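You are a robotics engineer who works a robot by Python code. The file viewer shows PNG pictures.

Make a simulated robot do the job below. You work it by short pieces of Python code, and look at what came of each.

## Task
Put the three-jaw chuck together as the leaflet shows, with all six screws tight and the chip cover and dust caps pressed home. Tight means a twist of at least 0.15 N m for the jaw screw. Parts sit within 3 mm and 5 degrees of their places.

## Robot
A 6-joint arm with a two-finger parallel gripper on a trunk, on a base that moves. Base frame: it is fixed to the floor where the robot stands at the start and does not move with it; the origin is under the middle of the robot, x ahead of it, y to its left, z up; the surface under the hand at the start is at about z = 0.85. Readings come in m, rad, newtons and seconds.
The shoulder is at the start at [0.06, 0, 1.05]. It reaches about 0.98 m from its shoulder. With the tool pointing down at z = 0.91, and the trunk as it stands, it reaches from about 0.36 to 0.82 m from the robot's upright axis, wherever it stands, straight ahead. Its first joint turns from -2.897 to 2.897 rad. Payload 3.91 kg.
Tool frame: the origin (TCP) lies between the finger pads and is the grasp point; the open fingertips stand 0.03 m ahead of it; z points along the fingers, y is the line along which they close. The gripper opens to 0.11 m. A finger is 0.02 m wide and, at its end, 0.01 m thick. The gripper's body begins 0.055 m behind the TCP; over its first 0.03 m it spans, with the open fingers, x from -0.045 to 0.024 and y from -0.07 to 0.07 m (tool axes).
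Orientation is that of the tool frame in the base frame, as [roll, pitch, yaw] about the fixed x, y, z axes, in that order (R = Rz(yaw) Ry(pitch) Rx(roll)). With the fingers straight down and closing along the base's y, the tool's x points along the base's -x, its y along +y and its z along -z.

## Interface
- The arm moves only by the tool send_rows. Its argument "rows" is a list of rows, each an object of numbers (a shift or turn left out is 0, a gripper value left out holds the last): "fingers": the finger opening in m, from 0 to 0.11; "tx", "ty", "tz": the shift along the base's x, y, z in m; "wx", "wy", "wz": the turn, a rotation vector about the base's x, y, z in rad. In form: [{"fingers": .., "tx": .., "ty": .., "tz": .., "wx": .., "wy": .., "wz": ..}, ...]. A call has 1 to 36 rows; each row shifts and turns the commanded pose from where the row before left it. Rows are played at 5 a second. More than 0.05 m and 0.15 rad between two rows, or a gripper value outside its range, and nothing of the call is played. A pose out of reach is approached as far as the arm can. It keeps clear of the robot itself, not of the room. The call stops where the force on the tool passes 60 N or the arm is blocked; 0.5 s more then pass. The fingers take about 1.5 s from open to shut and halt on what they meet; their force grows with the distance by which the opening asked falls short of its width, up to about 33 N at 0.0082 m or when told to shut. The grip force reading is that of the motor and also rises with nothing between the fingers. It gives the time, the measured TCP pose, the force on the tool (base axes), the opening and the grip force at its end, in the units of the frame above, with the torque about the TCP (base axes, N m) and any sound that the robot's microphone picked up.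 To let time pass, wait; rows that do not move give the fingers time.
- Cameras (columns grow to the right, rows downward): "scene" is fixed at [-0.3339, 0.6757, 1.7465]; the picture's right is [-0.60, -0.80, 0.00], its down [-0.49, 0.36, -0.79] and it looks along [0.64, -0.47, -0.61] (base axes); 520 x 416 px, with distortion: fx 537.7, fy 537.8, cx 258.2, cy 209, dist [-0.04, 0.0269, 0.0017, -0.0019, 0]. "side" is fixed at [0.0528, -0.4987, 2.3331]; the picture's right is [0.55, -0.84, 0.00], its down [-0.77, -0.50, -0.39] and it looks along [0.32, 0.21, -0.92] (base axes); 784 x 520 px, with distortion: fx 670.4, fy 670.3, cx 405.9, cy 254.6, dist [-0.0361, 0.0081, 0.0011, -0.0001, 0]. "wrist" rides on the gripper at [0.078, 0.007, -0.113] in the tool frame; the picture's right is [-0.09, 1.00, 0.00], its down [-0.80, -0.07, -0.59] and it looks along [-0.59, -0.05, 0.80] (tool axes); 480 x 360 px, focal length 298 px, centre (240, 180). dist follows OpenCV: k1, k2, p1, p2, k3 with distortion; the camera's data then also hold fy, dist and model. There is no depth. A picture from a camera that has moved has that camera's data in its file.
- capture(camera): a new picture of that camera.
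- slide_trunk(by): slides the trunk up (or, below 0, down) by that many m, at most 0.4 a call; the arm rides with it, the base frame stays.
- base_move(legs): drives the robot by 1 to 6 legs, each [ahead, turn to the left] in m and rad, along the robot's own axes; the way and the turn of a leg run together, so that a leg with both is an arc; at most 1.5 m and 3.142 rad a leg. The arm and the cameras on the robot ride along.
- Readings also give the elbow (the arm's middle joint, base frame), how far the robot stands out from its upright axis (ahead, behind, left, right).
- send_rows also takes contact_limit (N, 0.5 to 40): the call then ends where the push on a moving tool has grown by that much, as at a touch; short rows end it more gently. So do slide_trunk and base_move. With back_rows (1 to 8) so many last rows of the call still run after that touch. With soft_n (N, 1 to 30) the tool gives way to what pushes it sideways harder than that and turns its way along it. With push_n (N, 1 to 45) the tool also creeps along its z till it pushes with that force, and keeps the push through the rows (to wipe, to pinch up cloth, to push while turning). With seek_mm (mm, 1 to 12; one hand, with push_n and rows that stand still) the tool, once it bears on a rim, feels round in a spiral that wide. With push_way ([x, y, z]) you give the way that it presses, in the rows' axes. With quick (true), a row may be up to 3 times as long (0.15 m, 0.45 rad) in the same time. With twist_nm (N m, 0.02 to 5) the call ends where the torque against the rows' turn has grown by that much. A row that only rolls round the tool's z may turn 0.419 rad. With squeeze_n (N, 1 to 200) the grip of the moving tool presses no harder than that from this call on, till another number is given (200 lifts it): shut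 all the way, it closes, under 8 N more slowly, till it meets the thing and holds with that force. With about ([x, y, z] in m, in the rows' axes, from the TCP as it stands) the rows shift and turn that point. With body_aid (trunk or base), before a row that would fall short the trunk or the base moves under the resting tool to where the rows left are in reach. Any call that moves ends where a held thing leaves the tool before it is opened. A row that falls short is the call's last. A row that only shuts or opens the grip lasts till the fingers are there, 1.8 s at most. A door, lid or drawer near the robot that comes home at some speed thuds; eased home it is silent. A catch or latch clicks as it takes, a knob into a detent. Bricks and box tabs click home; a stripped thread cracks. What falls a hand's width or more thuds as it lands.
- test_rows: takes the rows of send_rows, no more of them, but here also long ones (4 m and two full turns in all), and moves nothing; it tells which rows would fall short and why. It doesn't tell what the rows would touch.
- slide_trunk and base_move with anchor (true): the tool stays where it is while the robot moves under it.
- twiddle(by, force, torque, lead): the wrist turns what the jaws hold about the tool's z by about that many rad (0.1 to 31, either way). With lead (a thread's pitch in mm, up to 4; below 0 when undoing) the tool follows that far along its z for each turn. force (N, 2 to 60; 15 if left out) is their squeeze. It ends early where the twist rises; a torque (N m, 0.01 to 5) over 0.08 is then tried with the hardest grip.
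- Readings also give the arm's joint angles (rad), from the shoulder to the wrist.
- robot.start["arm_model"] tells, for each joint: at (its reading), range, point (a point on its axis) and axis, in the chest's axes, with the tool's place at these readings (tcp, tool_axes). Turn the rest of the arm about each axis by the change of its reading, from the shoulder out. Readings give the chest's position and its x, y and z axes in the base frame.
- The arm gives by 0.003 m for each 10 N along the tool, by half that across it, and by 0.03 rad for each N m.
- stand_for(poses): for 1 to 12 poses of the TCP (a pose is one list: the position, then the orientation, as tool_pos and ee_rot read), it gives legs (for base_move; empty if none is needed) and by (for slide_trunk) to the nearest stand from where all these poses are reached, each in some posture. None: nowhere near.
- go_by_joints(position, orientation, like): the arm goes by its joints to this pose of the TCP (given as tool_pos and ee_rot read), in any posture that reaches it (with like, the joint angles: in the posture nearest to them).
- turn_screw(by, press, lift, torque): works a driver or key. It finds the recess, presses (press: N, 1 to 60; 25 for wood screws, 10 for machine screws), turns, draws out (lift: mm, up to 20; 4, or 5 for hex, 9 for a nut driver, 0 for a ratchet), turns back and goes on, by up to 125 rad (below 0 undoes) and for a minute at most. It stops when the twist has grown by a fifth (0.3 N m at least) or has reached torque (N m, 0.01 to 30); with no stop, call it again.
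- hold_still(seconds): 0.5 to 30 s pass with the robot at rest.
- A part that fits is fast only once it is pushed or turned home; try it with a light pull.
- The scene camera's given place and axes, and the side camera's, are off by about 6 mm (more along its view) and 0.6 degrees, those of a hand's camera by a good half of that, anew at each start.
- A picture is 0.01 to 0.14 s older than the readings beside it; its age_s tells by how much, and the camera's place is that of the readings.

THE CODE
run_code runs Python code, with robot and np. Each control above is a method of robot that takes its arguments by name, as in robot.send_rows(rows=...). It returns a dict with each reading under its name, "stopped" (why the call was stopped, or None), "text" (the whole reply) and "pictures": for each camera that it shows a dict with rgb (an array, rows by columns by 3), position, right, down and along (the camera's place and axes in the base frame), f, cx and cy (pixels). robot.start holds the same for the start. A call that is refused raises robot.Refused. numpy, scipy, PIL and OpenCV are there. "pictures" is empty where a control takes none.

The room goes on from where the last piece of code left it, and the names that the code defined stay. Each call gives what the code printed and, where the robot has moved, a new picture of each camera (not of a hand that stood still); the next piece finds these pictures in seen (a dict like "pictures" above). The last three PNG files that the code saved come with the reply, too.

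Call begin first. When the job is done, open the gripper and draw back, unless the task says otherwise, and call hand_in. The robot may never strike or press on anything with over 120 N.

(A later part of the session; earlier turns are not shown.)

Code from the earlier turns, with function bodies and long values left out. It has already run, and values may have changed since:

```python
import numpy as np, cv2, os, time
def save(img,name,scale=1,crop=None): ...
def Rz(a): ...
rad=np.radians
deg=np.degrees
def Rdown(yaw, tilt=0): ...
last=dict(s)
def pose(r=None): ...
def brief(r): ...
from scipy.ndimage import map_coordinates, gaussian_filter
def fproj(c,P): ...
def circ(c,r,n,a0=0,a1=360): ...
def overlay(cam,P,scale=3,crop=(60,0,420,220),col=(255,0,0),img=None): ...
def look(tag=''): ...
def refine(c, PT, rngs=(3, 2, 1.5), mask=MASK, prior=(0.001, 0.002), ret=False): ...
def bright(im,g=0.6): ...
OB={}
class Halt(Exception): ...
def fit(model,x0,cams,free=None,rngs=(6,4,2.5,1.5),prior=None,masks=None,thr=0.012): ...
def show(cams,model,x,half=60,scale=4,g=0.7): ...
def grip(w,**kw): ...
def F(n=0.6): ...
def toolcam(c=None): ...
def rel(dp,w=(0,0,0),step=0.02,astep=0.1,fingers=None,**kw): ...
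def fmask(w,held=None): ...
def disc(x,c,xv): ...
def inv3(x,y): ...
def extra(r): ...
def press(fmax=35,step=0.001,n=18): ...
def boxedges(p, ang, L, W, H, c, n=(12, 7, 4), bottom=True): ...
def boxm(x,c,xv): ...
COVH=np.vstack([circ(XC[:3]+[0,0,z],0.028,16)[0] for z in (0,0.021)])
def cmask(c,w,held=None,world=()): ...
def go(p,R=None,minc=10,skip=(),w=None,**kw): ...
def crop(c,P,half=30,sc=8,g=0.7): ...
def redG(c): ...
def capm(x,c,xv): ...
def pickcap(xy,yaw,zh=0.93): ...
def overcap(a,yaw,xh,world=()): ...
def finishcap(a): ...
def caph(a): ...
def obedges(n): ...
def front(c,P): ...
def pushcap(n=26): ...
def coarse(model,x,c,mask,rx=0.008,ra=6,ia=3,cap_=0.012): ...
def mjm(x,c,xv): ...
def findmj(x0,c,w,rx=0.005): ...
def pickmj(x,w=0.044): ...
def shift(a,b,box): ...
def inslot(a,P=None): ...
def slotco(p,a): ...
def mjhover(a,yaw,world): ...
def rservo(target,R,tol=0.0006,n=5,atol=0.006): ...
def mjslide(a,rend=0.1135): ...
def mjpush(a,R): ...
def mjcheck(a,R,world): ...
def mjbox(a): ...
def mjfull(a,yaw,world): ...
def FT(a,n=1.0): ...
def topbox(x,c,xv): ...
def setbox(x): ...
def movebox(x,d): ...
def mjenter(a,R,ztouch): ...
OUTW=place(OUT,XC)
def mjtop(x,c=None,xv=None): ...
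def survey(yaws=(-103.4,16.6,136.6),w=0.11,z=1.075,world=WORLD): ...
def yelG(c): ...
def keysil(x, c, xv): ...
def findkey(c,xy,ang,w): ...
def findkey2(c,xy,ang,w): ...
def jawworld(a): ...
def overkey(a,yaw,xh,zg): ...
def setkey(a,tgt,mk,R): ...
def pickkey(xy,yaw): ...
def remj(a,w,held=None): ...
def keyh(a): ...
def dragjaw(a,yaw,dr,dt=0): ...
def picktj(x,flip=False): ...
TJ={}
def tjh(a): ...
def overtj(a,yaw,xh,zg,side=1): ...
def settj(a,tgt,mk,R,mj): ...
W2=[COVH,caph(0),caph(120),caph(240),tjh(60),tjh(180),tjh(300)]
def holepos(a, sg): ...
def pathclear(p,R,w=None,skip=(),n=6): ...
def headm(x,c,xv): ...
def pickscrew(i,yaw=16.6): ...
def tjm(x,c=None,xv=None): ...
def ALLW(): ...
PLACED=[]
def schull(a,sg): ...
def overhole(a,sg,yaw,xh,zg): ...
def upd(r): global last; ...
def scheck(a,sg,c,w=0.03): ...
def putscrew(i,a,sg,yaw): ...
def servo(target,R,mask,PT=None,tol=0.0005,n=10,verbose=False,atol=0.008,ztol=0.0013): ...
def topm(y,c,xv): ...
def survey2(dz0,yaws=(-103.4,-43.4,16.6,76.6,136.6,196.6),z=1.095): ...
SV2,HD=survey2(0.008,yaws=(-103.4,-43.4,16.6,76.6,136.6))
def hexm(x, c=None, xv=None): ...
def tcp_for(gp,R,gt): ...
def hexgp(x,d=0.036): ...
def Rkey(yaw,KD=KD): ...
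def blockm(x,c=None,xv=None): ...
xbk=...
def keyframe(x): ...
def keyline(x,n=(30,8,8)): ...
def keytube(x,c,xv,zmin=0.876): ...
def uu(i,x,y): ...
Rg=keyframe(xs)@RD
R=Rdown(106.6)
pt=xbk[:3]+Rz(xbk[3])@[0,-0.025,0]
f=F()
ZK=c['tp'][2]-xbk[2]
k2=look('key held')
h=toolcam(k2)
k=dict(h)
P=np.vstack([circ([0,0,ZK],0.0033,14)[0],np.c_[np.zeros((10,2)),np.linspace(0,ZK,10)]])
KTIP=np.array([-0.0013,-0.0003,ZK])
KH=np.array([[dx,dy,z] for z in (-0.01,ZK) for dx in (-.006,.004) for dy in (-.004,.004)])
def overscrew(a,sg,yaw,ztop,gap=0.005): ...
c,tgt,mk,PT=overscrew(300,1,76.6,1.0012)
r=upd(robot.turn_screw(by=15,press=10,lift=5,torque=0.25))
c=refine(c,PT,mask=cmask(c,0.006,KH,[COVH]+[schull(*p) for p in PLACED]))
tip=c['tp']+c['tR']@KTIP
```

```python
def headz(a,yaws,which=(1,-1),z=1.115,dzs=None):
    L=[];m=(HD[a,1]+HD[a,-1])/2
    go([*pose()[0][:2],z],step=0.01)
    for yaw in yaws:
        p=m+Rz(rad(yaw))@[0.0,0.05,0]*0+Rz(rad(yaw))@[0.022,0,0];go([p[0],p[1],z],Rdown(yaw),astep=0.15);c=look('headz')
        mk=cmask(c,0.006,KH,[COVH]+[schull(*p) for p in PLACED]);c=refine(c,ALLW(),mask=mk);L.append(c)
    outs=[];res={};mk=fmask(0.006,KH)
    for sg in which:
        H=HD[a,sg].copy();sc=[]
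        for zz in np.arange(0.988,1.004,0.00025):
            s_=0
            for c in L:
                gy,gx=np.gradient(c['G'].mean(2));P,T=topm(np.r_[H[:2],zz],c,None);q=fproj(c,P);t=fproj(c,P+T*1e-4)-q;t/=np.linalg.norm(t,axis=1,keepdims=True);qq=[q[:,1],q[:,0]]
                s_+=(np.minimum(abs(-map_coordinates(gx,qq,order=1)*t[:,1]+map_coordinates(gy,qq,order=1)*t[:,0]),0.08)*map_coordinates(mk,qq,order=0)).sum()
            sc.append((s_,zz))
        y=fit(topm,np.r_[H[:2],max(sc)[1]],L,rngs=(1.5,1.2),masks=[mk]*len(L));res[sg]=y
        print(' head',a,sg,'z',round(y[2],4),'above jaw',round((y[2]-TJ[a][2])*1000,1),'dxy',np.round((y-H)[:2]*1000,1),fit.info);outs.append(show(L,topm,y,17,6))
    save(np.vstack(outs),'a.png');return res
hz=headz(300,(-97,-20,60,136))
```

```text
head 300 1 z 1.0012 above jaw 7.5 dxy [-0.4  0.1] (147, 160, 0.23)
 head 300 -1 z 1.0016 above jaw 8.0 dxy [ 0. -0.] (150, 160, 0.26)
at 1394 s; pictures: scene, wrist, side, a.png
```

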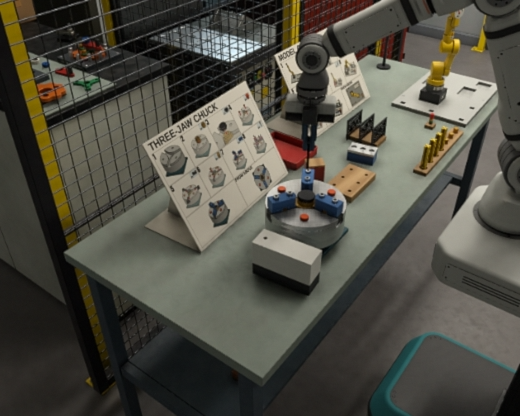

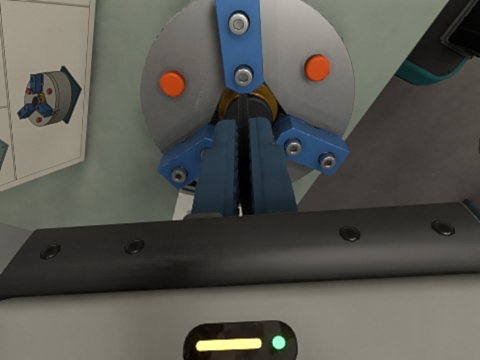

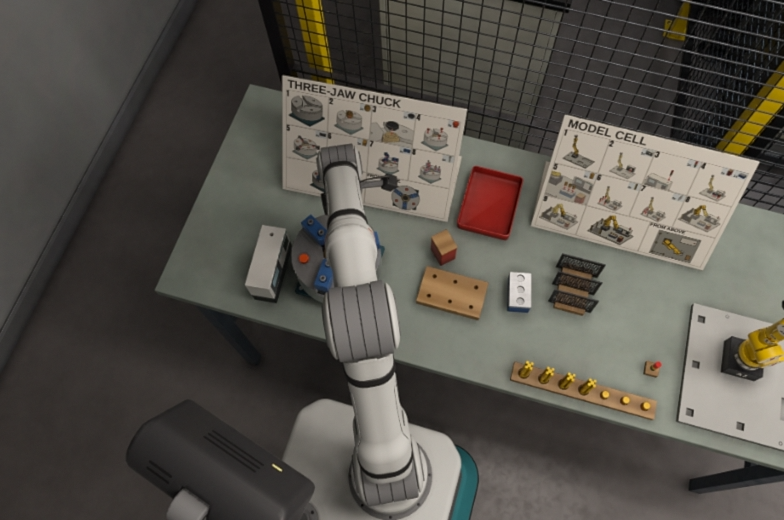

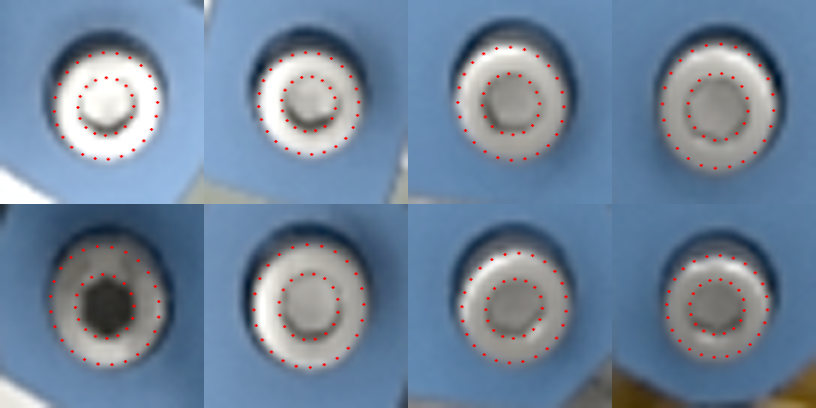

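```python
HD[300,1][:2]=(HD[300,1][:2]+hz[1][:2])/2
c,tgt,mk,PT=overscrew(300,1,185,1.0012,gap=0.004);print(last['joint angles'])
def ts(**kw):
    t0=last['t'];w0=time.time();r=upd(robot.turn_screw(**kw));p,R=pose();tip=p+R@KTIP
    print(' ts: dt',round(r['t']-t0,1),'wall',round(time.time()-w0),'tip',np.round(tip,4),'lean',np.round(deg(np.cross(R[:,2],[0,0,-1]))[:2],1),'q7',r['joint angles'][6],'F',r['contact_force'],'Tz',r['wrist_torque'][2],'w',r['gripper_width'],extra(r));return r
r=ts(by=60,press=10,lift=5,torque=0.25)
```

```text
 servo 1 [ 0.39 -0.17 -0.07] [-0.03 -0.13  0.2 ] corr [ 0.2 -0.4 -0.3] 175 0.15
[-0.379, 0.34, 0.0, 1.829, 0.002, 0.972, -2.559]
  !! stop: the bit has found no recess
 ts: dt 62.9 wall 136 tip [ 0.5119 -0.1022  0.9976] lean [0.1 0.4] q7 -1.763 F [0.8, -0.5, 0.1] Tz 0.0 w 0.0054 ['mean force: [-0.17, -0.02, 3.71]', 'stops so far: 1, the hardest at 74 N', 'turned: 0.0', 'stopped: the bit has found no recess']
at 1462 s; pictures: scene, wrist, side
```

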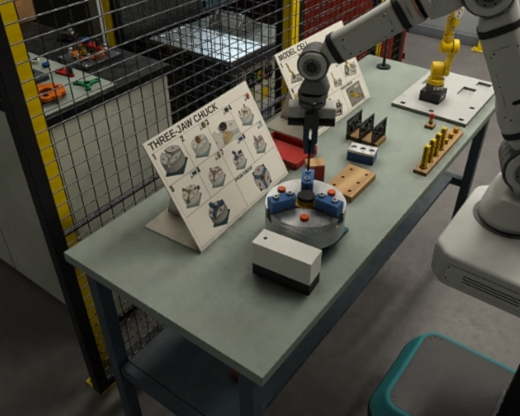

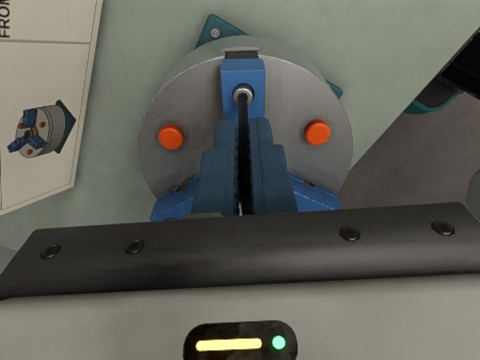

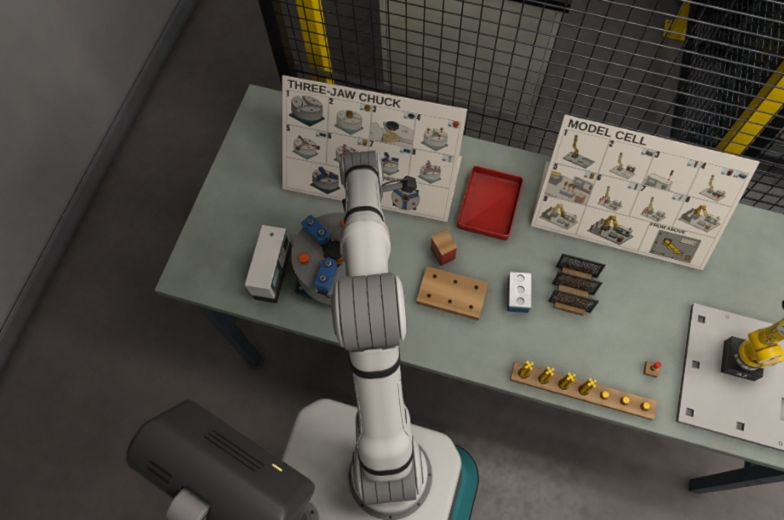

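```python
def tippos(c=None):
    p,R=(c['tp'],c['tR']) if c else pose();return p+R@KTIP
def turn(ang,feed=0.0,step=0.149,twist=None,**kw):
    # ang>0: clockwise seen from above, about the key's tip
    n=int(np.ceil(abs(ang)/step));rows=[{'wz':-ang/n,'tz':-feed/n} for _ in range(n)]
    if twist: kw['twist_nm']=twist
    r=upd(robot.send_rows(rows=rows,about=[float(v) for v in pose()[1]@KTIP],**kw));return r
def st(tag=''):
    f,t=F(0.5);print(tag,'tip',np.round((tippos()-CUR)*1000,1),'q7',last['joint angles'][6],'F',f,'Tz',t[2],'w',last['gripper_width']);return f,t
CUR=HD[300,1].copy();c0=look();st('start')
for i in range(4):
    r=turn(rad(60),feed=0.00125/6,twist=0.15);st(str(r['stopped'])[:30])
    if r['stopped']: break
c=look()
save(np.hstack([cv2.resize(bright(L['rgb'][70:130,215:275],.6),None,fx=8,fy=8,interpolation=cv2.INTER_CUBIC) for L in (c0,c)]),'a.png')
```

```text
start tip [-0.3  1.2 -3.4] q7 -1.763 F [-0.2 -0.2 -0.3] Tz 0.02 w 0.0054
None tip [-1.7  1.4 -3.5] q7 -0.717 F [ 0.2 -0.7  0.3] Tz -0.02 w 0.0054
None tip [-0.7  3.  -2. ] q7 0.328 F [-0.6  0.5  0.5] Tz 0.02 w 0.0054
None tip [-2.4  1.7 -3.1] q7 1.37 F [ 0.7 -0.2 -0.1] Tz 0.03 w 0.0054
None tip [-1.3  2.2 -2.6] q7 2.414 F [0.2 0.2 0.6] Tz 0.01 w 0.0054
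at 1473 s; pictures: scene, wrist, side, a.png
```

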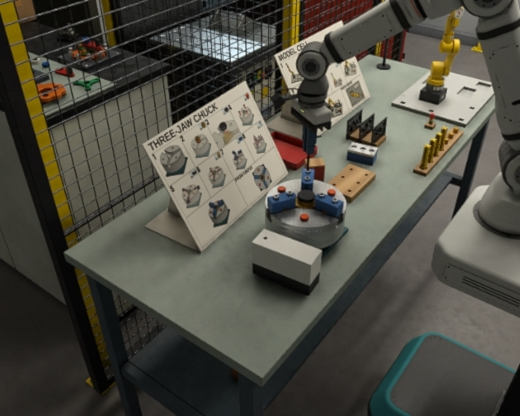

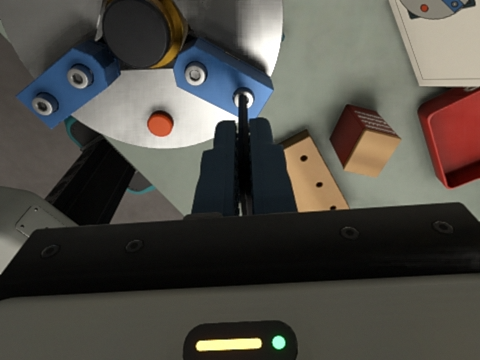

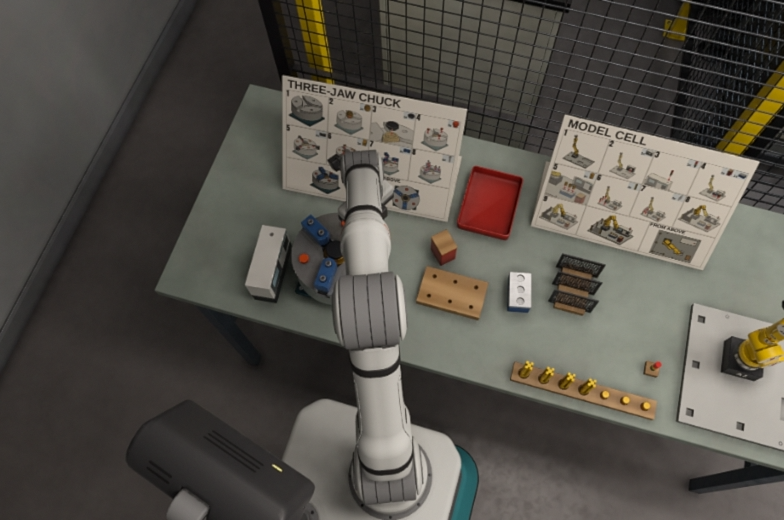

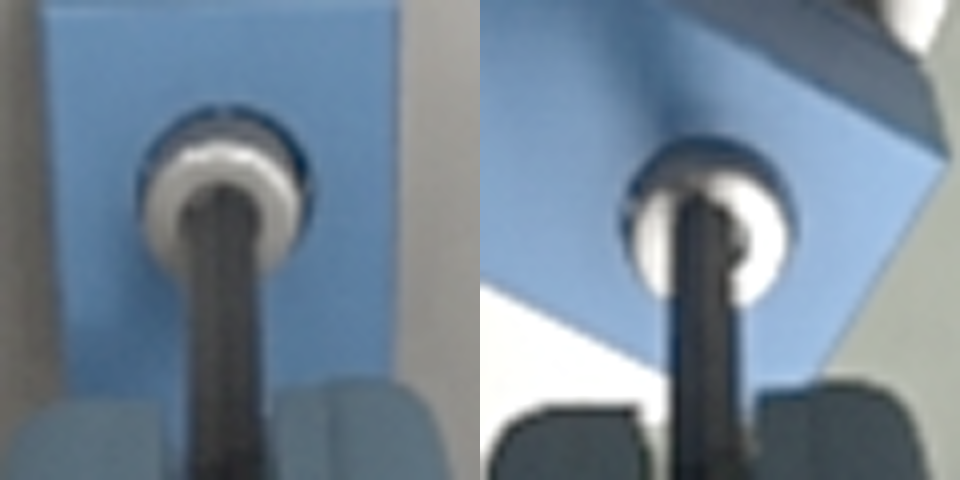

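```python
r=rel([0,0,0.02],step=0.002,contact_limit=6);print(r['contact_force'])
hz=headz(300,(-97,-20,60,136))
R=Rdown(106.6);pt=xbk[:3]+Rz(xbk[3])@[0,-0.025,0]
go([pt[0],pt[1],1.11],R);go([pt[0],pt[1],0.975],R,step=0.02);k3_=look('key held')
r=rel([0,0,-0.028],step=0.001,contact_limit=2.5);f=F();c=look();print('tip z',c['tp'][2]-xbk[2],'was',ZK)
rel([0,0,0.02],step=0.005)
save(np.hstack([cv2.resize(bright(L['rgb'][80:215,215:275],.6),None,fx=5,fy=5,interpolation=cv2.INTER_CUBIC) for L in (k2,k3_)]),'b.png')
print(shift(k2,k3_,(235,88,251,104)))
```

```text
[-0.5, -1.3, -0.8]
 head 300 1 z 1.0006 above jaw 7.0 dxy [-0.2  0. ] (152, 160, 0.23)
 head 300 -1 z 1.0016 above jaw 8.0 dxy [ 0.1 -0. ] (148, 160, 0.24)
  STOP: stopped in row 21: the force on the tool changed by as much as was ask
tip z 0.08359007561354403 was 0.08459182347587568
[-0.11   -0.0554]
at 1497 s; pictures: scene, wrist, side, a.png, b.png
```

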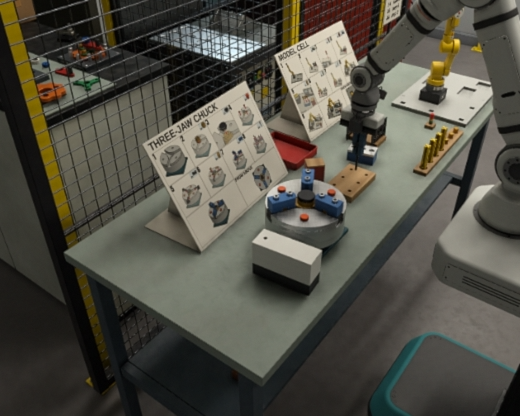

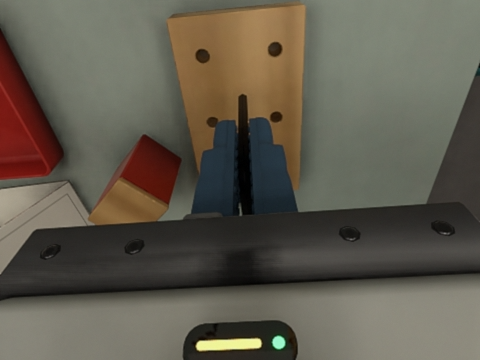

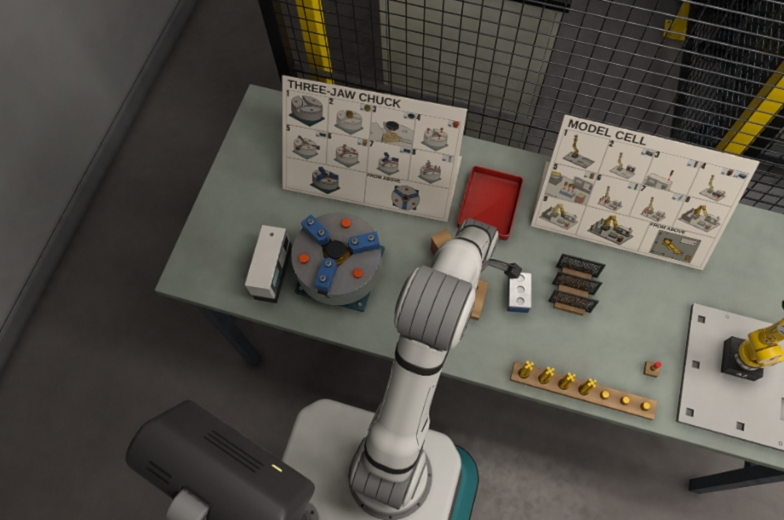

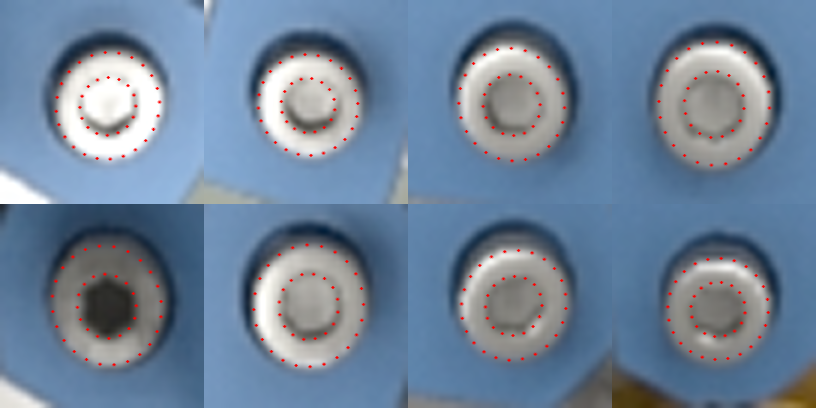

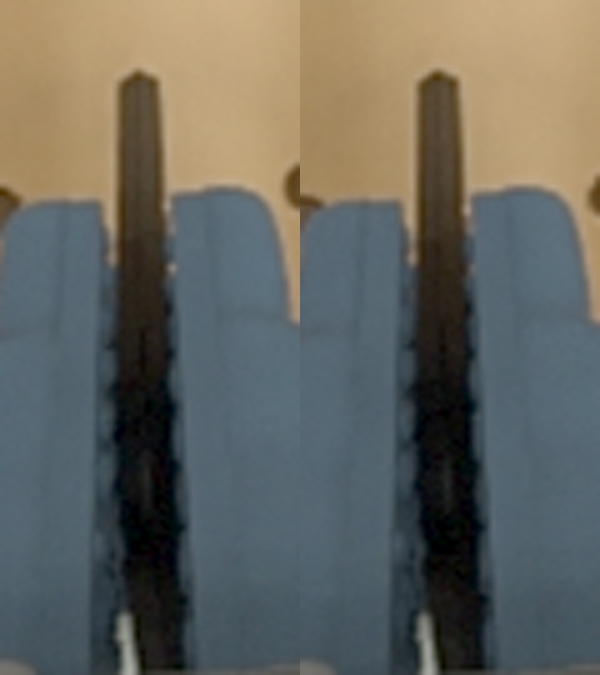

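```python
import inspect
print(pose())
print(HD)
print(KTIP,ZK)
print(last['text'])
```

```text
(array([ 0.5525, -0.3257,  0.9753]), array([[ 0.2858, -0.9583,  0.0019],
       [-0.9583, -0.2858,  0.0027],
       [-0.002 , -0.0026, -1.    ]]))
{(60, 1): array([0.4724, 0.0312, 1.0006]), (60, -1): array([ 0.4637, -0.0041,  1.0012]), (180, 1): array([ 0.377 , -0.0702,  1.0011]), (180, -1): array([ 0.4116, -0.06  ,  1.0013]), (300, 1): array([ 0.5122, -0.1034,  1.0011]), (300, -1): array([ 0.4861, -0.0785,  1.0013])}
[-0.0013 -0.0003  0.0846] 0.08459182347587568
t: 1496.9
tool_pos: [0.5525, -0.3257, 0.9753]
ee_rot: [-3.139, 0.002, -1.281]
contact_force: [0.2, 0.3, -0.2]
wrist_torque: [-0.01, 0.0, 0.01]
gripper_width: 0.0054
grasp_force: 32.7
joint angles: [0.098, 0.405, 0.0, 2.121, 0.005, 0.616, -1.677]
elbow: [0.3125, -0.3718, 1.4579]
joints allow a turn about the tool's z of: [4.538, -1.222]
trunk travel left (down, up): [-0.533, 0.077]
robot x, y, heading: [0.0636, -0.4297, 0.29]
stands out: [0.551, 0.26, 0.263, 0.263]
chest position: [0.0652, -0.4268, 1.1088]
chest axes: [[0.9587, 0.2845, 0.0], [-0.2845, 0.9587, 0.0], [0.0, 0.0, 1.0]]
stops so far: 1, the hardest at 74 N
at 1497 s; pictures: none, as the robot has not moved
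```

```python
a,sg=300,1
ZT={k:HD[k][2] for k in HD};ZT[300,1]=1.0006
c,tgt,mk,PT=overscrew(a,sg,185,ZT[a,sg],gap=0.003)
CUR=np.r_[HD[a,sg][:2],ZT[a,sg]]
def tc(tag='',img=False):
    f,t=F(0.5);c=refine(look('tc'),PT,mask=mk);d=(tippos(c)-CUR)*1000
    print(tag,'cam tip',np.round(d,1),'read',np.round((tippos()-CUR)*1000,1),'yaw',round(deg(np.arctan2(c['tR'][1,1],c['tR'][0,1]))-90,1),'lean',np.round(deg(np.cross(c['tR'][:,2],[0,0,-1]))[:2],1),'q7',last['joint angles'][6],'F',f,'T',t,'n',c['n'],round(c['rms'],2))
    return c,d,f,t
c,d,f,t=tc('over')
for i in range(8):
    r=rel([0,0,-0.001],step=0.001);c,d,f,t=tc('down%d'%i)
    if f[2]>4: break
```

```text
servo 2 [ 0.3  -0.04  0.65] [ 0.12 -0.15 -0.21] corr [-0.5 -1.  -1.4] 178 0.18
over cam tip [-0.5 -0.2  2.4] read [-0.1  1.1  2.8] yaw -174.8 lean [ 0.1 -0.2] q7 -2.564 F [-0.5  0.3 -0.5] T [-0.01 -0.01  0.01] n 181 0.19
down0 cam tip [-0.5  0.3  0.9] read [0.2 1.5 0. ] yaw -174.7 lean [ 0.1 -0.2] q7 -2.562 F [-0.3 -0.2 -0.6] T [0.01 0.01 0.  ] n 171 0.22
down1 cam tip [-0.6  0.3  0.9] read [0.2 1.5 0. ] yaw -174.8 lean [ 0.1 -0.2] q7 -2.562 F [0.5 1.1 0.3] T [ 0.01 -0.02 -0.01] n 169 0.21
down2 cam tip [-0.5  0.3 -0.5] read [-0.6  2.1 -0.6] yaw -174.8 lean [ 0.1 -0.2] q7 -2.562 F [-0.9 -0.1  0.6] T [0.05 0.   0.01] n 176 0.18
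down3 cam tip [-0.4  0.4 -1.8] read [-0.2  1.7 -1.8] yaw -174.8 lean [ 0.1 -0.2] q7 -2.562 F [ 1.2 -0.1  0.6] T [-0.01  0.    0.03] n 167 0.16
down4 cam tip [-0.3  0.4 -2.4] read [-0.2  1.7 -2.3] yaw -174.8 lean [ 0.1 -0.2] q7 -2.562 F [ 0.  -1.   2.1] T [ 0.03 -0.01  0.05] n 176 0.17
down5 cam tip [-1.   0.1 -2.8] read [-1.   1.6 -2.2] yaw -174.7 lean [ 0.1 -0.2] q7 -2.562 F [0.8 0.6 0.7] T [ 0.03 -0.02  0.02] n 181 0.18
down6 cam tip [-1.   0.2 -2.8] read [-0.8  1.6 -2.2] yaw -174.8 lean [ 0.1 -0.2] q7 -2.562 F [-0.3  0.   3.4] T [0.01 0.06 0.02] n 178 0.18
down7 cam tip [-1.   0.2 -2.9] read [-0.8  1.7 -2.2] yaw -174.7 lean [ 0.1 -0.2] q7 -2.562 F [-0.3  1.   4.8] T [-0.02  0.01  0.  ] n 174 0.15
at 1518 s; pictures: scene, wrist, side
```

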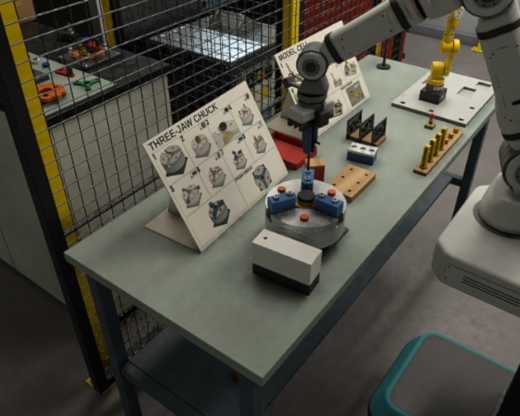

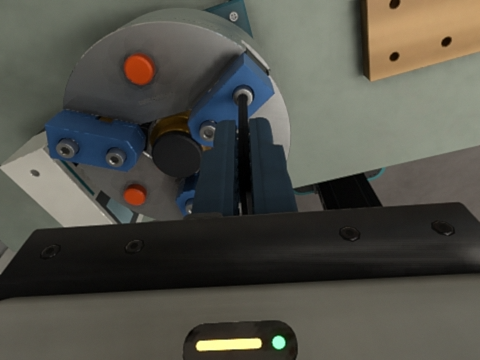

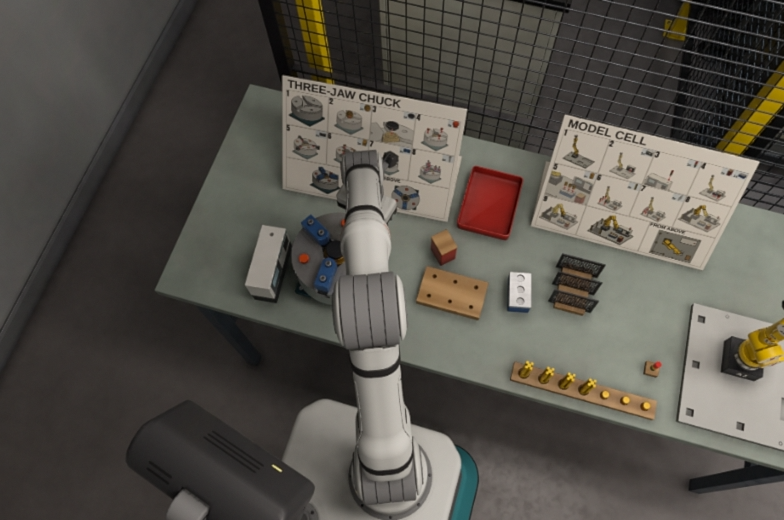

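```python
outs=[crop(c,CUR,20,10)]
for i in range(5):
    r=turn(rad(20),0,step=0.1,push_n=6);print(extra(r))
    c,d,f,t=tc('turn%d'%i);outs.append(crop(c,CUR,20,10))
save(np.vstack([np.hstack(outs[:3]),np.hstack(outs[3:])]),'a.png')
```

```text
crop 223 78
['stops so far: 1, the hardest at 74 N']
turn0 cam tip [-1.1  0.5 -3. ] read [-0.8  1.9 -2.3] yaw -194.9 lean [-0.2  0. ] q7 -2.211 F [ 0.7 -0.9  5.4] T [ 0.02  0.03 -0.01] n 195 0.16
crop 223 78
['stops so far: 1, the hardest at 74 N']
turn1 cam tip [-1.   0.8 -2.6] read [-1.6  1.4 -2.1] yaw -214.8 lean [-0.4  0.1] q7 -1.869 F [-0.2  0.8  8.1] T [ 0.09 -0.02  0.01] n 114 0.19
crop 222 77
['stops so far: 1, the hardest at 74 N']
turn2 cam tip [-0.7  1.1 -3.1] read [-1.3  1.6 -2.1] yaw -235.1 lean [-0.3  0. ] q7 -1.515 F [0.3 0.6 5.3] T [ 0.09 -0.04 -0.02] n 119 0.13
crop 222 78
['stops so far: 1, the hardest at 74 N']
turn3 cam tip [-0.8  1.3 -3.3] read [-1.1  1.6 -2.2] yaw -255.0 lean [-0.   0.1] q7 -1.162 F [ 1.  -0.7  6.2] T [-0.05 -0.11  0.  ] n 166 0.14
crop 222 77
['stops so far: 1, the hardest at 74 N']
turn4 cam tip [-0.3  1.3 -3.3] read [-0.8  1.5 -2.2] yaw 85.3 lean [-0.6  0.1] q7 -0.827 F [ 1.  -0.2  5.1] T [ 0.03 -0.07 -0.01] n 217 0.24
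crop 222 78
at 1529 s; pictures: scene, wrist, side, a.png
```

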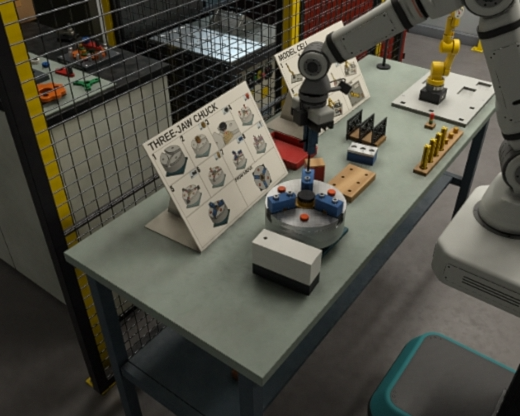

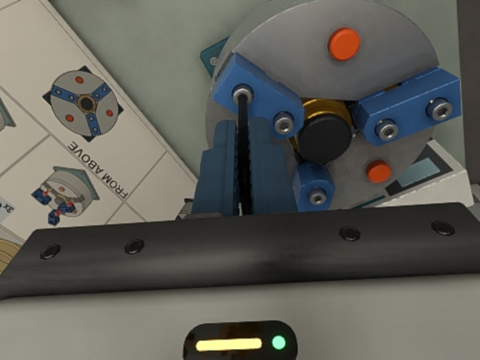

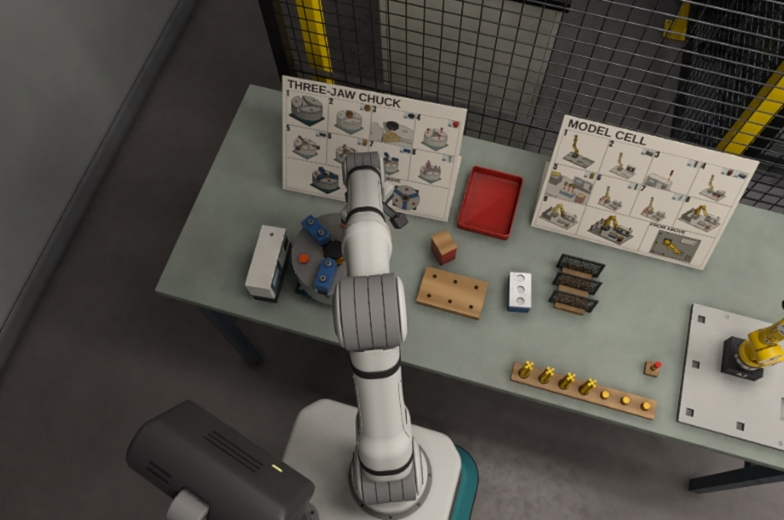

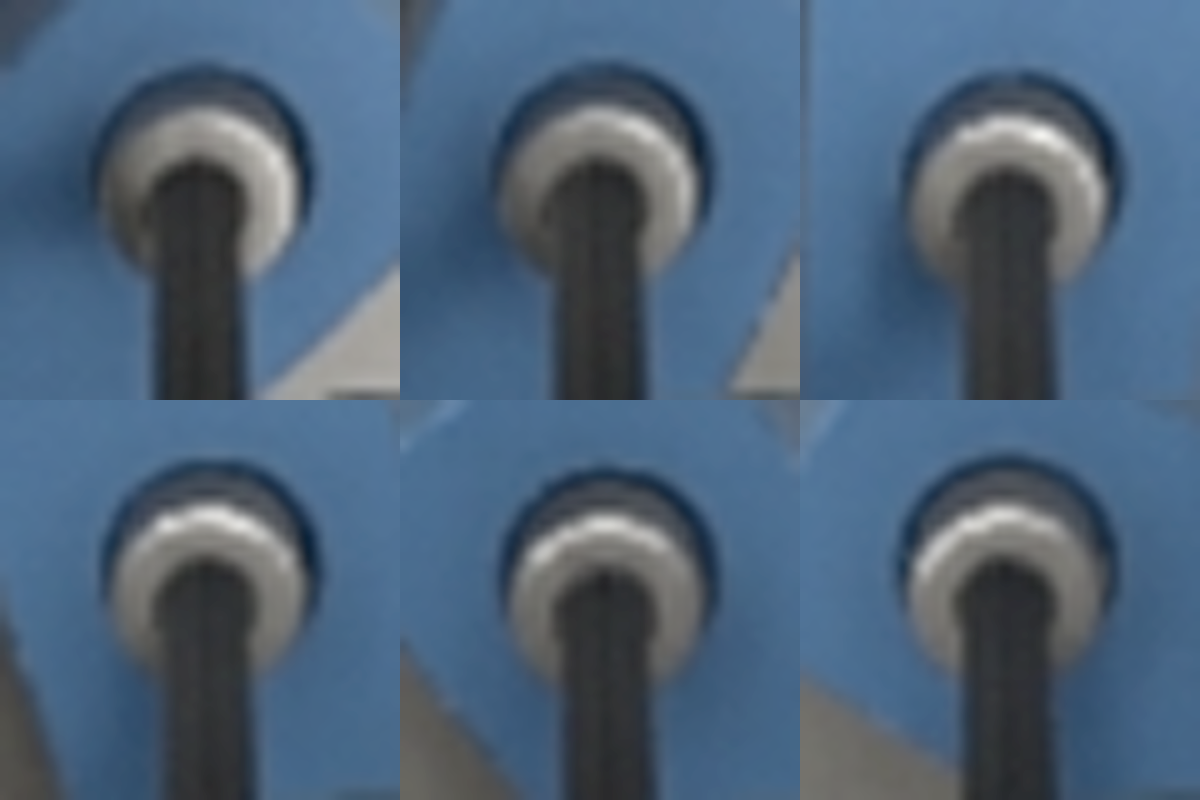

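```python
outs=[]
for i in range(2):
    r=turn(rad(100),0,step=0.149,twist=0.12,push_n=6);print(extra(r),r['stopped'])
    c,d,f,t=tc('turn%d'%i);outs.append(crop(c,CUR,20,10))
rel([0,0,0.008],step=0.002);c,d,f,t=tc('up');outs.append(crop(c,CUR,20,10))
save(np.hstack(outs),'a.png')
```

```text
['stops so far: 1, the hardest at 74 N'] None
turn0 cam tip [ 0.2  0.7 -2.9] read [-0.   0.7 -2.7] yaw -15.1 lean [0.1 0.6] q7 0.946 F [ 2.3 -1.   5.4] T [-0.17 -0.13 -0.01] n 135 0.23
crop 222 79
['stops so far: 1, the hardest at 74 N'] None
turn1 cam tip [-0.   0.9 -3.2] read [-1.2  1.9 -3. ] yaw -115.0 lean [ 0.4 -0. ] q7 2.684 F [-1.2 -1.5  4. ] T [-0.13  0.02  0.01] n 185 0.33
crop 223 81
up cam tip [-0.   1.8  2.5] read [-1.1  3.7  1.5] yaw -115.0 lean [0.3 0.1] q7 2.684 F [-0.6 -0.1 -1.1] T [ 0.    0.01 -0.02] n 192 0.36
crop 224 78
at 1539 s; pictures: scene, wrist, side, a.png
```

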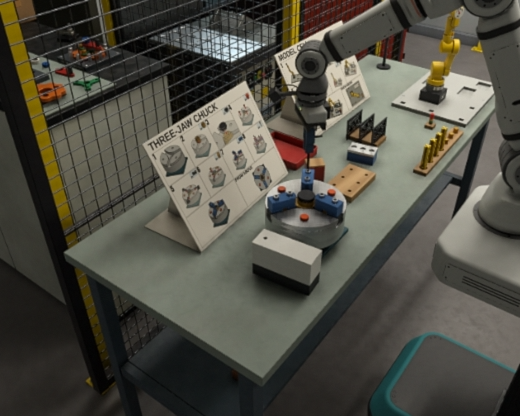

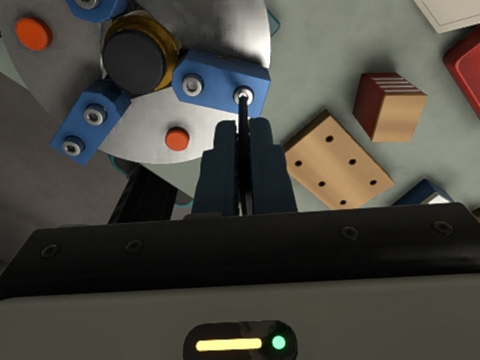

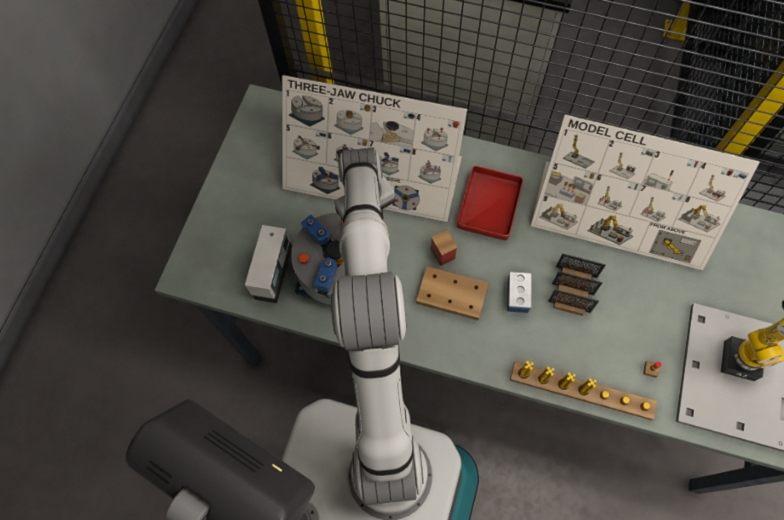

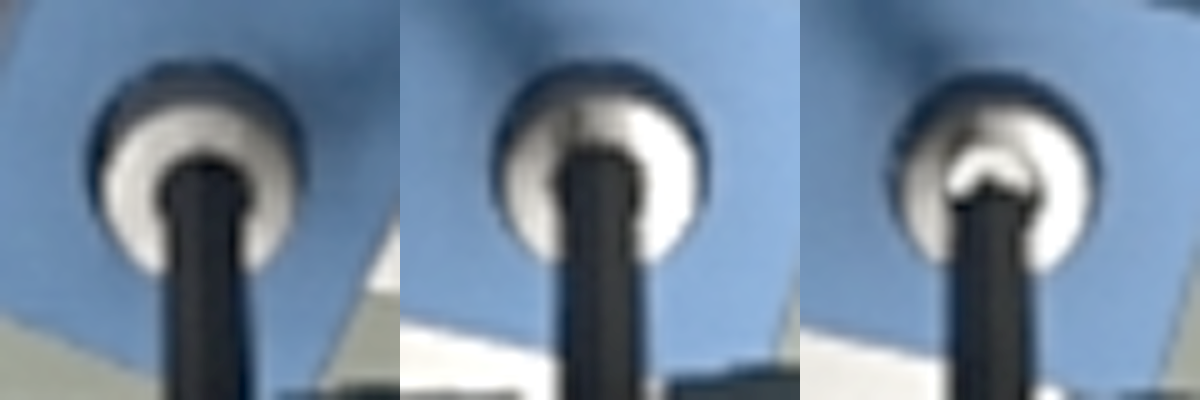

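```python
OFF={};LOG={}
def tcq():
    c=refine(look('tc'),PT,mask=mk);return c,(tippos(c)-CUR)*1000
def windto(yaw):
    # turn anticlockwise about the tip in free air to this yaw (by joint 7)
    q=last['joint angles'][6];y=deg(np.arctan2(pose()[1][1,1],pose()[1][0,1]))-90
    d=(yaw-y)%360
    if d>345: d-=360
    if q-rad(d)<-2.9: raise Halt('q7')
    if abs(d)>0.5: turn(-rad(d),0,step=0.149)
def seat(key,yaw,gap=0.0025):
    R=Rdown(yaw);o=OFF.get(key,np.array([-0.0003,0.0]))
    tgt=np.r_[HD[key][:2]+o,ZT[key]+gap]-R@KTIP
    c=servo(tgt,R,mk,PT,tol=0.0004);z=(tippos(c)[2]-ZT[key])
    rel([0,0,-(z-0.0003)],step=0.002)
    r=upd(robot.send_rows(rows=[{'tz':0.0}]*6,push_n=5))
    c,d=tcq();dep=d[2]-(ZT[key]-CUR[2])*1000
    print('  seat: cam tip',np.round(d,1),'depth',round(-dep,1),'F',last['contact_force']);return c,d,-dep
key=(300,1);ZT[key]=1.0006-0.00104;OFF[key]=np.array([-0.0007,0.0002])
def stroke(key,yaw=185,ang=303,step=0.149,twist=0.12,pitch=0.00125):
    windto(yaw);c,d,dep=seat(key,yaw)
    if dep<2.0: return 'notin',c
    q0=last['joint angles'][6];z0=tippos()[2];left=rad(ang)
    while left>1e-3:
        b=min(left,step*36);r=turn(b,0,step=step*1.0001,twist=twist,push_n=6);left-=b
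        if r['stopped']: break
    dq=last['joint angles'][6]-q0;ZT[key]-=pitch*max(dq-rad(3),0)/(2*np.pi)
    f,t=F(0.5);c,d2=tcq()
    print('  turned',round(deg(dq)),'dz read',round((tippos()[2]-z0)*1000,1),'cam tip',np.round(d2,1),'F',f,'T',t,'w',last['gripper_width'],'ZT',round(ZT[key],4),r['stopped'])
    if r['stopped']: return 'twist',c
    rel([0,0,0.0085],step=0.003);return 'ok',c
for i in range(2):
    s,c=stroke(key)
    if s!='ok': break
print(s);save(crop(c,CUR,20,10),'a.png')
```

```text
Traceback (most recent call last):
  File "code127", line 14, in seat
    c=servo(tgt,R,mk,PT,tol=0.0004);z=(tippos(c)[2]-ZT[key])
  File "code98", line 4, in servo
    c=refine(look('servo'),PT if PT is not None else place(CE,XC),mask=mask)
             ~~~~^^^^^^^^^
  File "code15", line 6, in look
    def look(tag=''): return wc(snap(tag))
                                ~~~~^^^^^
  File "code10", line 6, in snap
    LOG.append(c); return c
    ^^^^^^^^^^
AttributeError: 'dict' object has no attribute 'append'
at 1547 s; pictures: scene, wrist, side
```

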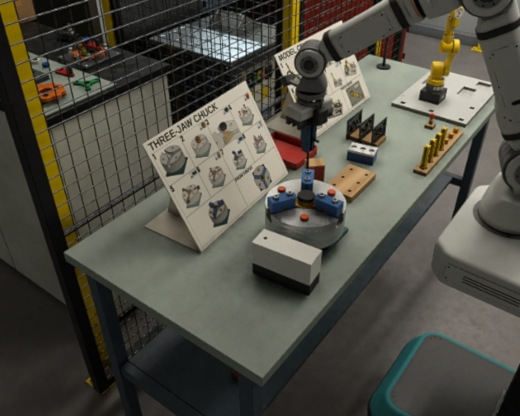

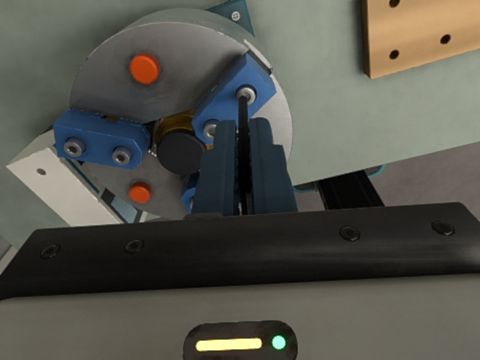

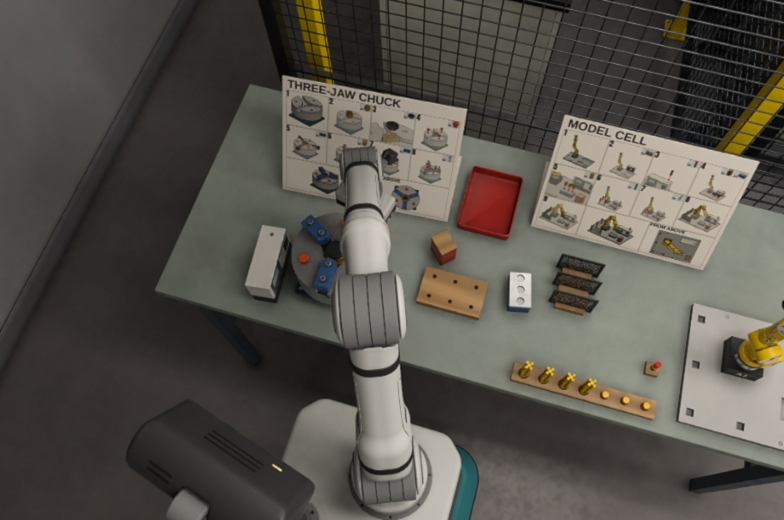

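```python
LOG=[]
for i in range(2):
    s,c=stroke(key)
    if s!='ok': break
print(s);save(crop(c,CUR,20,10),'a.png')
```

```text
servo 2 [ 0.21 -0.41  0.04] [-0.18 -0.11  0.14] corr [-0.  -0.5 -0.9] 175 0.23
  seat: cam tip [-0.6  0.7 -3.7] depth 2.7 F [-0.9, 0.2, 4.8]
  turned 303 dz read -0.4 cam tip [ 0.2  1.  -4.3] F [-1.  -1.   6.4] T [-0.09  0.03 -0.01] w 0.0054 ZT 0.9985 None
 servo 3 [0.12 0.5  0.38] [ 0.06 -0.02 -0.12] corr [-0.3 -0.5 -0.1] 174 0.16
  seat: cam tip [-0.5 -0.3 -4.3] depth 2.3 F [-0.2, 0.7, 4.8]
  turned 303 dz read -4.8 cam tip [ -0.2  -0.1 -10.5] F [0.4 0.9 4.4] T [ 0.08 -0.02  0.03] w 0.0054 ZT 0.9975 None
ok
crop 223 83
at 1585 s; pictures: scene, wrist, side, a.png
```

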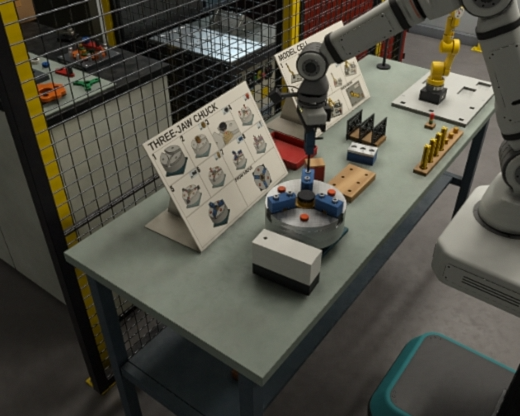

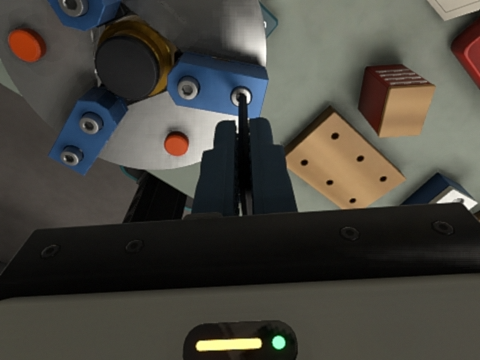

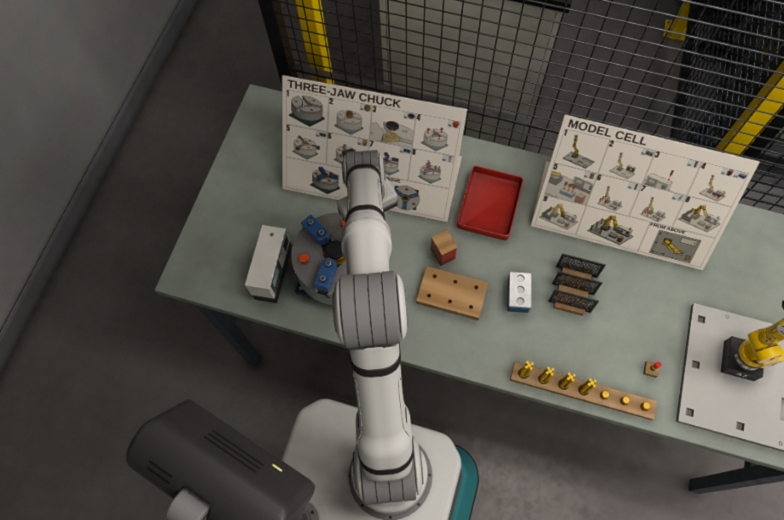

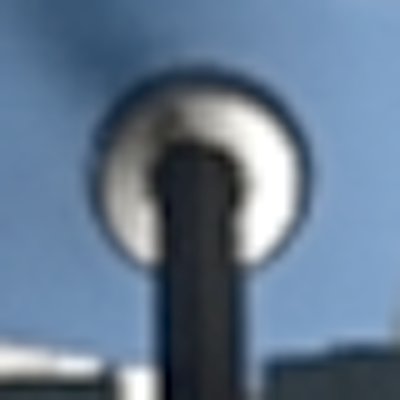

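```python
c,d,f,t=tc('now');o1=crop(c,CUR,20,10)
rel([0,0,0.008],step=0.003);c,d,f,t=tc('now');o2=crop(c,CUR,20,10)
save(np.hstack([o1,o2]),'b.png')
res=headz(300,(-100,0,100))
```

```text
now cam tip [ 0.1 -1.2 -5.6] read [-0.5 -0.2 -4.7] yaw -118.2 lean [ 0.  -0.2] q7 2.726 F [ 0.2  0.  -0.4] T [-0.02  0.03 -0.01] n 194 0.3
crop 221 79
now cam tip [ 0.9 -1.2  2.7] read [-0.4 -0.7  3.8] yaw -118.2 lean [-0.  -0.1] q7 2.724 F [ 0.   0.3 -0.1] T [0.04 0.01 0.01] n 204 0.34
crop 220 75
 head 300 1 z 0.9976 above jaw 3.9 dxy [-0.  -0.2] (109, 120, 0.2)
 head 300 -1 z 1.0013 above jaw 7.6 dxy [0.4 0. ] (109, 120, 0.31)
at 1597 s; pictures: scene, wrist, side, b.png, a.png
```

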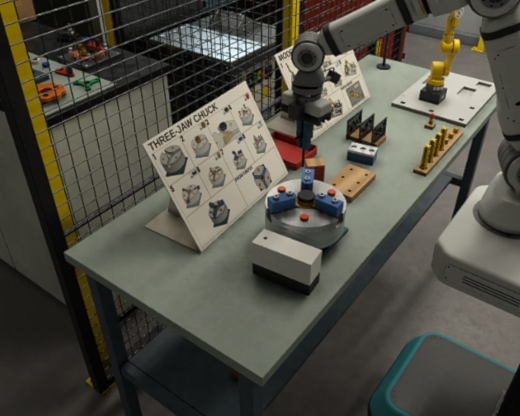

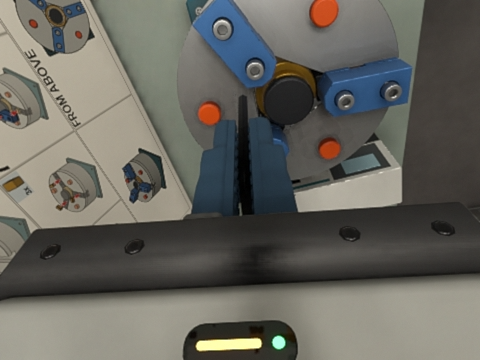

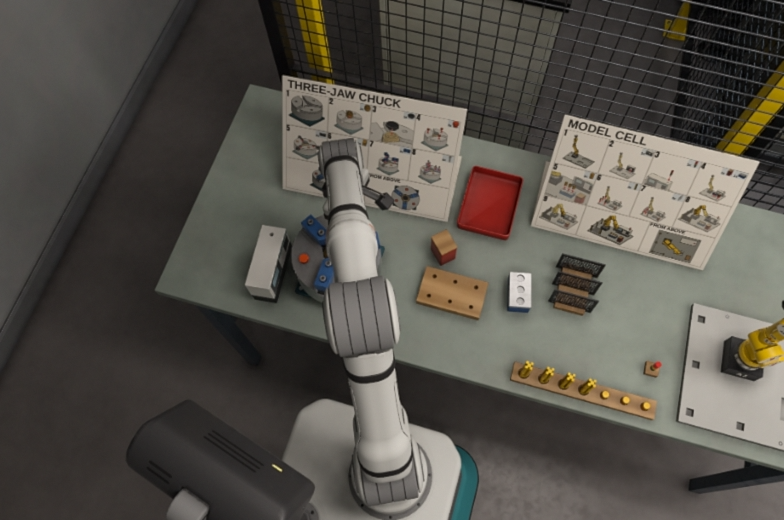

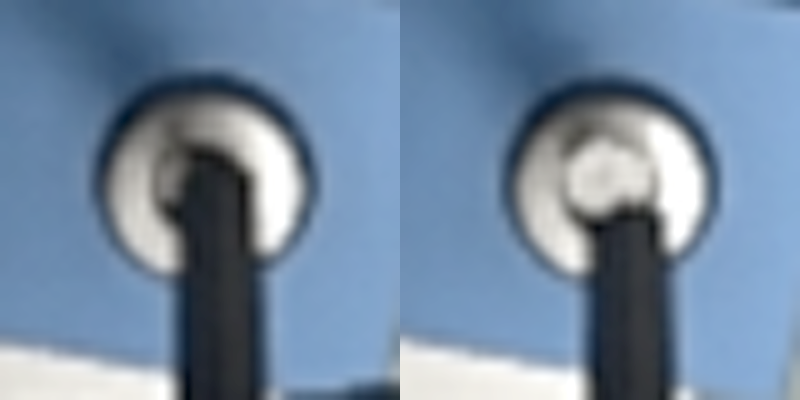

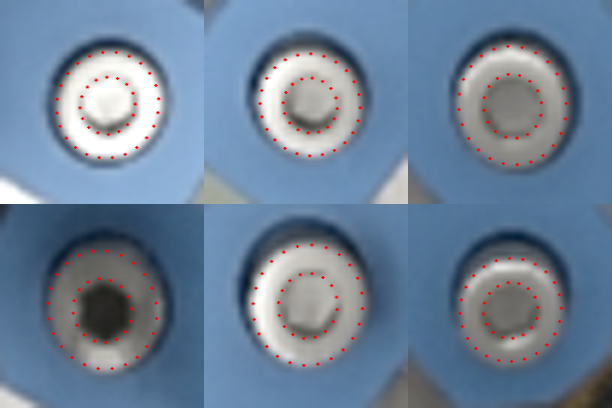

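```python
def stroke(key,yaw=185,ang=303,step=0.149,twist=0.12,pitch=0.00125,push=6):
    windto(yaw);c,d,dep=seat(key,yaw,gap=0.0015)
    if dep<1.5: return 'notin',c
    q0=last['joint angles'][6];z0=tippos()[2];left=rad(ang);tr=[]
    while left>1e-3:
        b=min(left,step*36);r=turn(b,0,step=step*1.0001,twist=twist,push_n=push);left-=b
        tr.append((round(deg(last['joint angles'][6]-q0)),round((tippos()[2]-z0)*1000,1),last['wrist_torque'][2]))
        if r['stopped']: break
    dq=last['joint angles'][6]-q0;ZT[key]-=pitch*max(dq-rad(3),0)/(2*np.pi)
    f,t=F(0.5);c,d2=tcq()
    print('  turned',tr,'cam tip',np.round(d2,1),'depth',round((ZT[key]-CUR[2])*1000-d2[2],1),'F',f,'T',t,'w',last['gripper_width'],'above jaw',round((ZT[key]-TJ[key[0]][2])*1000,1),r['stopped'])
    if r['stopped']: return 'twist',c
    liftout(key,d2);return 'ok',c
def liftout(key,d2):
    h=(ZT[key]-CUR[2])-d2[2]/1000+0.0015+0.003
    r=rel([0,0,h],step=0.003)
    if r['stopped']: raise Halt('lift')
def begin_screw(k,yaw=185):
    global key,mk,PT,CUR
    key=k;c,tgt,mk,PT=overscrew(*k,yaw,ZT[k],gap=0.003);CUR=np.r_[HD[k][:2],ZT[k]]
ZT[300,1]=0.9976
begin_screw((300,1))
for i in range(2):
    s,c=stroke(key)
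    if s!='ok': break
print(s);save(crop(c,CUR,20,10),'a.png')
```

```text
servo 2 [-0.04 -0.55 -0.25] [ 0.34 -0.13  0.07] corr [-0.9 -0.1  0. ] 176 0.18
 servo 3 [ 0.3  -0.39 -0.37] [ 0.33 -0.13  0.09] corr [-0.3 -0.9 -0.5] 173 0.19
  seat: cam tip [-0.4  0.  -7.4] depth 7.4 F [-1.0, -0.6, 5.7]
  !! stop: stopped in row 20: the torque grew by the amount asked; the commanded pose is now the measured one
  turned [(158, np.float64(-1.1), 0.05)] cam tip [ 0.1 -0.  -6.8] depth 6.3 F [-0.2 -1.4  0.5] T [-0.05  0.04 -0.01] w 0.0055 above jaw 3.4 stopped in row 20: the torque grew by the amount asked; the commanded pose is now the measured one
twist
crop 223 81
at 1616 s; pictures: scene, wrist, side, a.png
```

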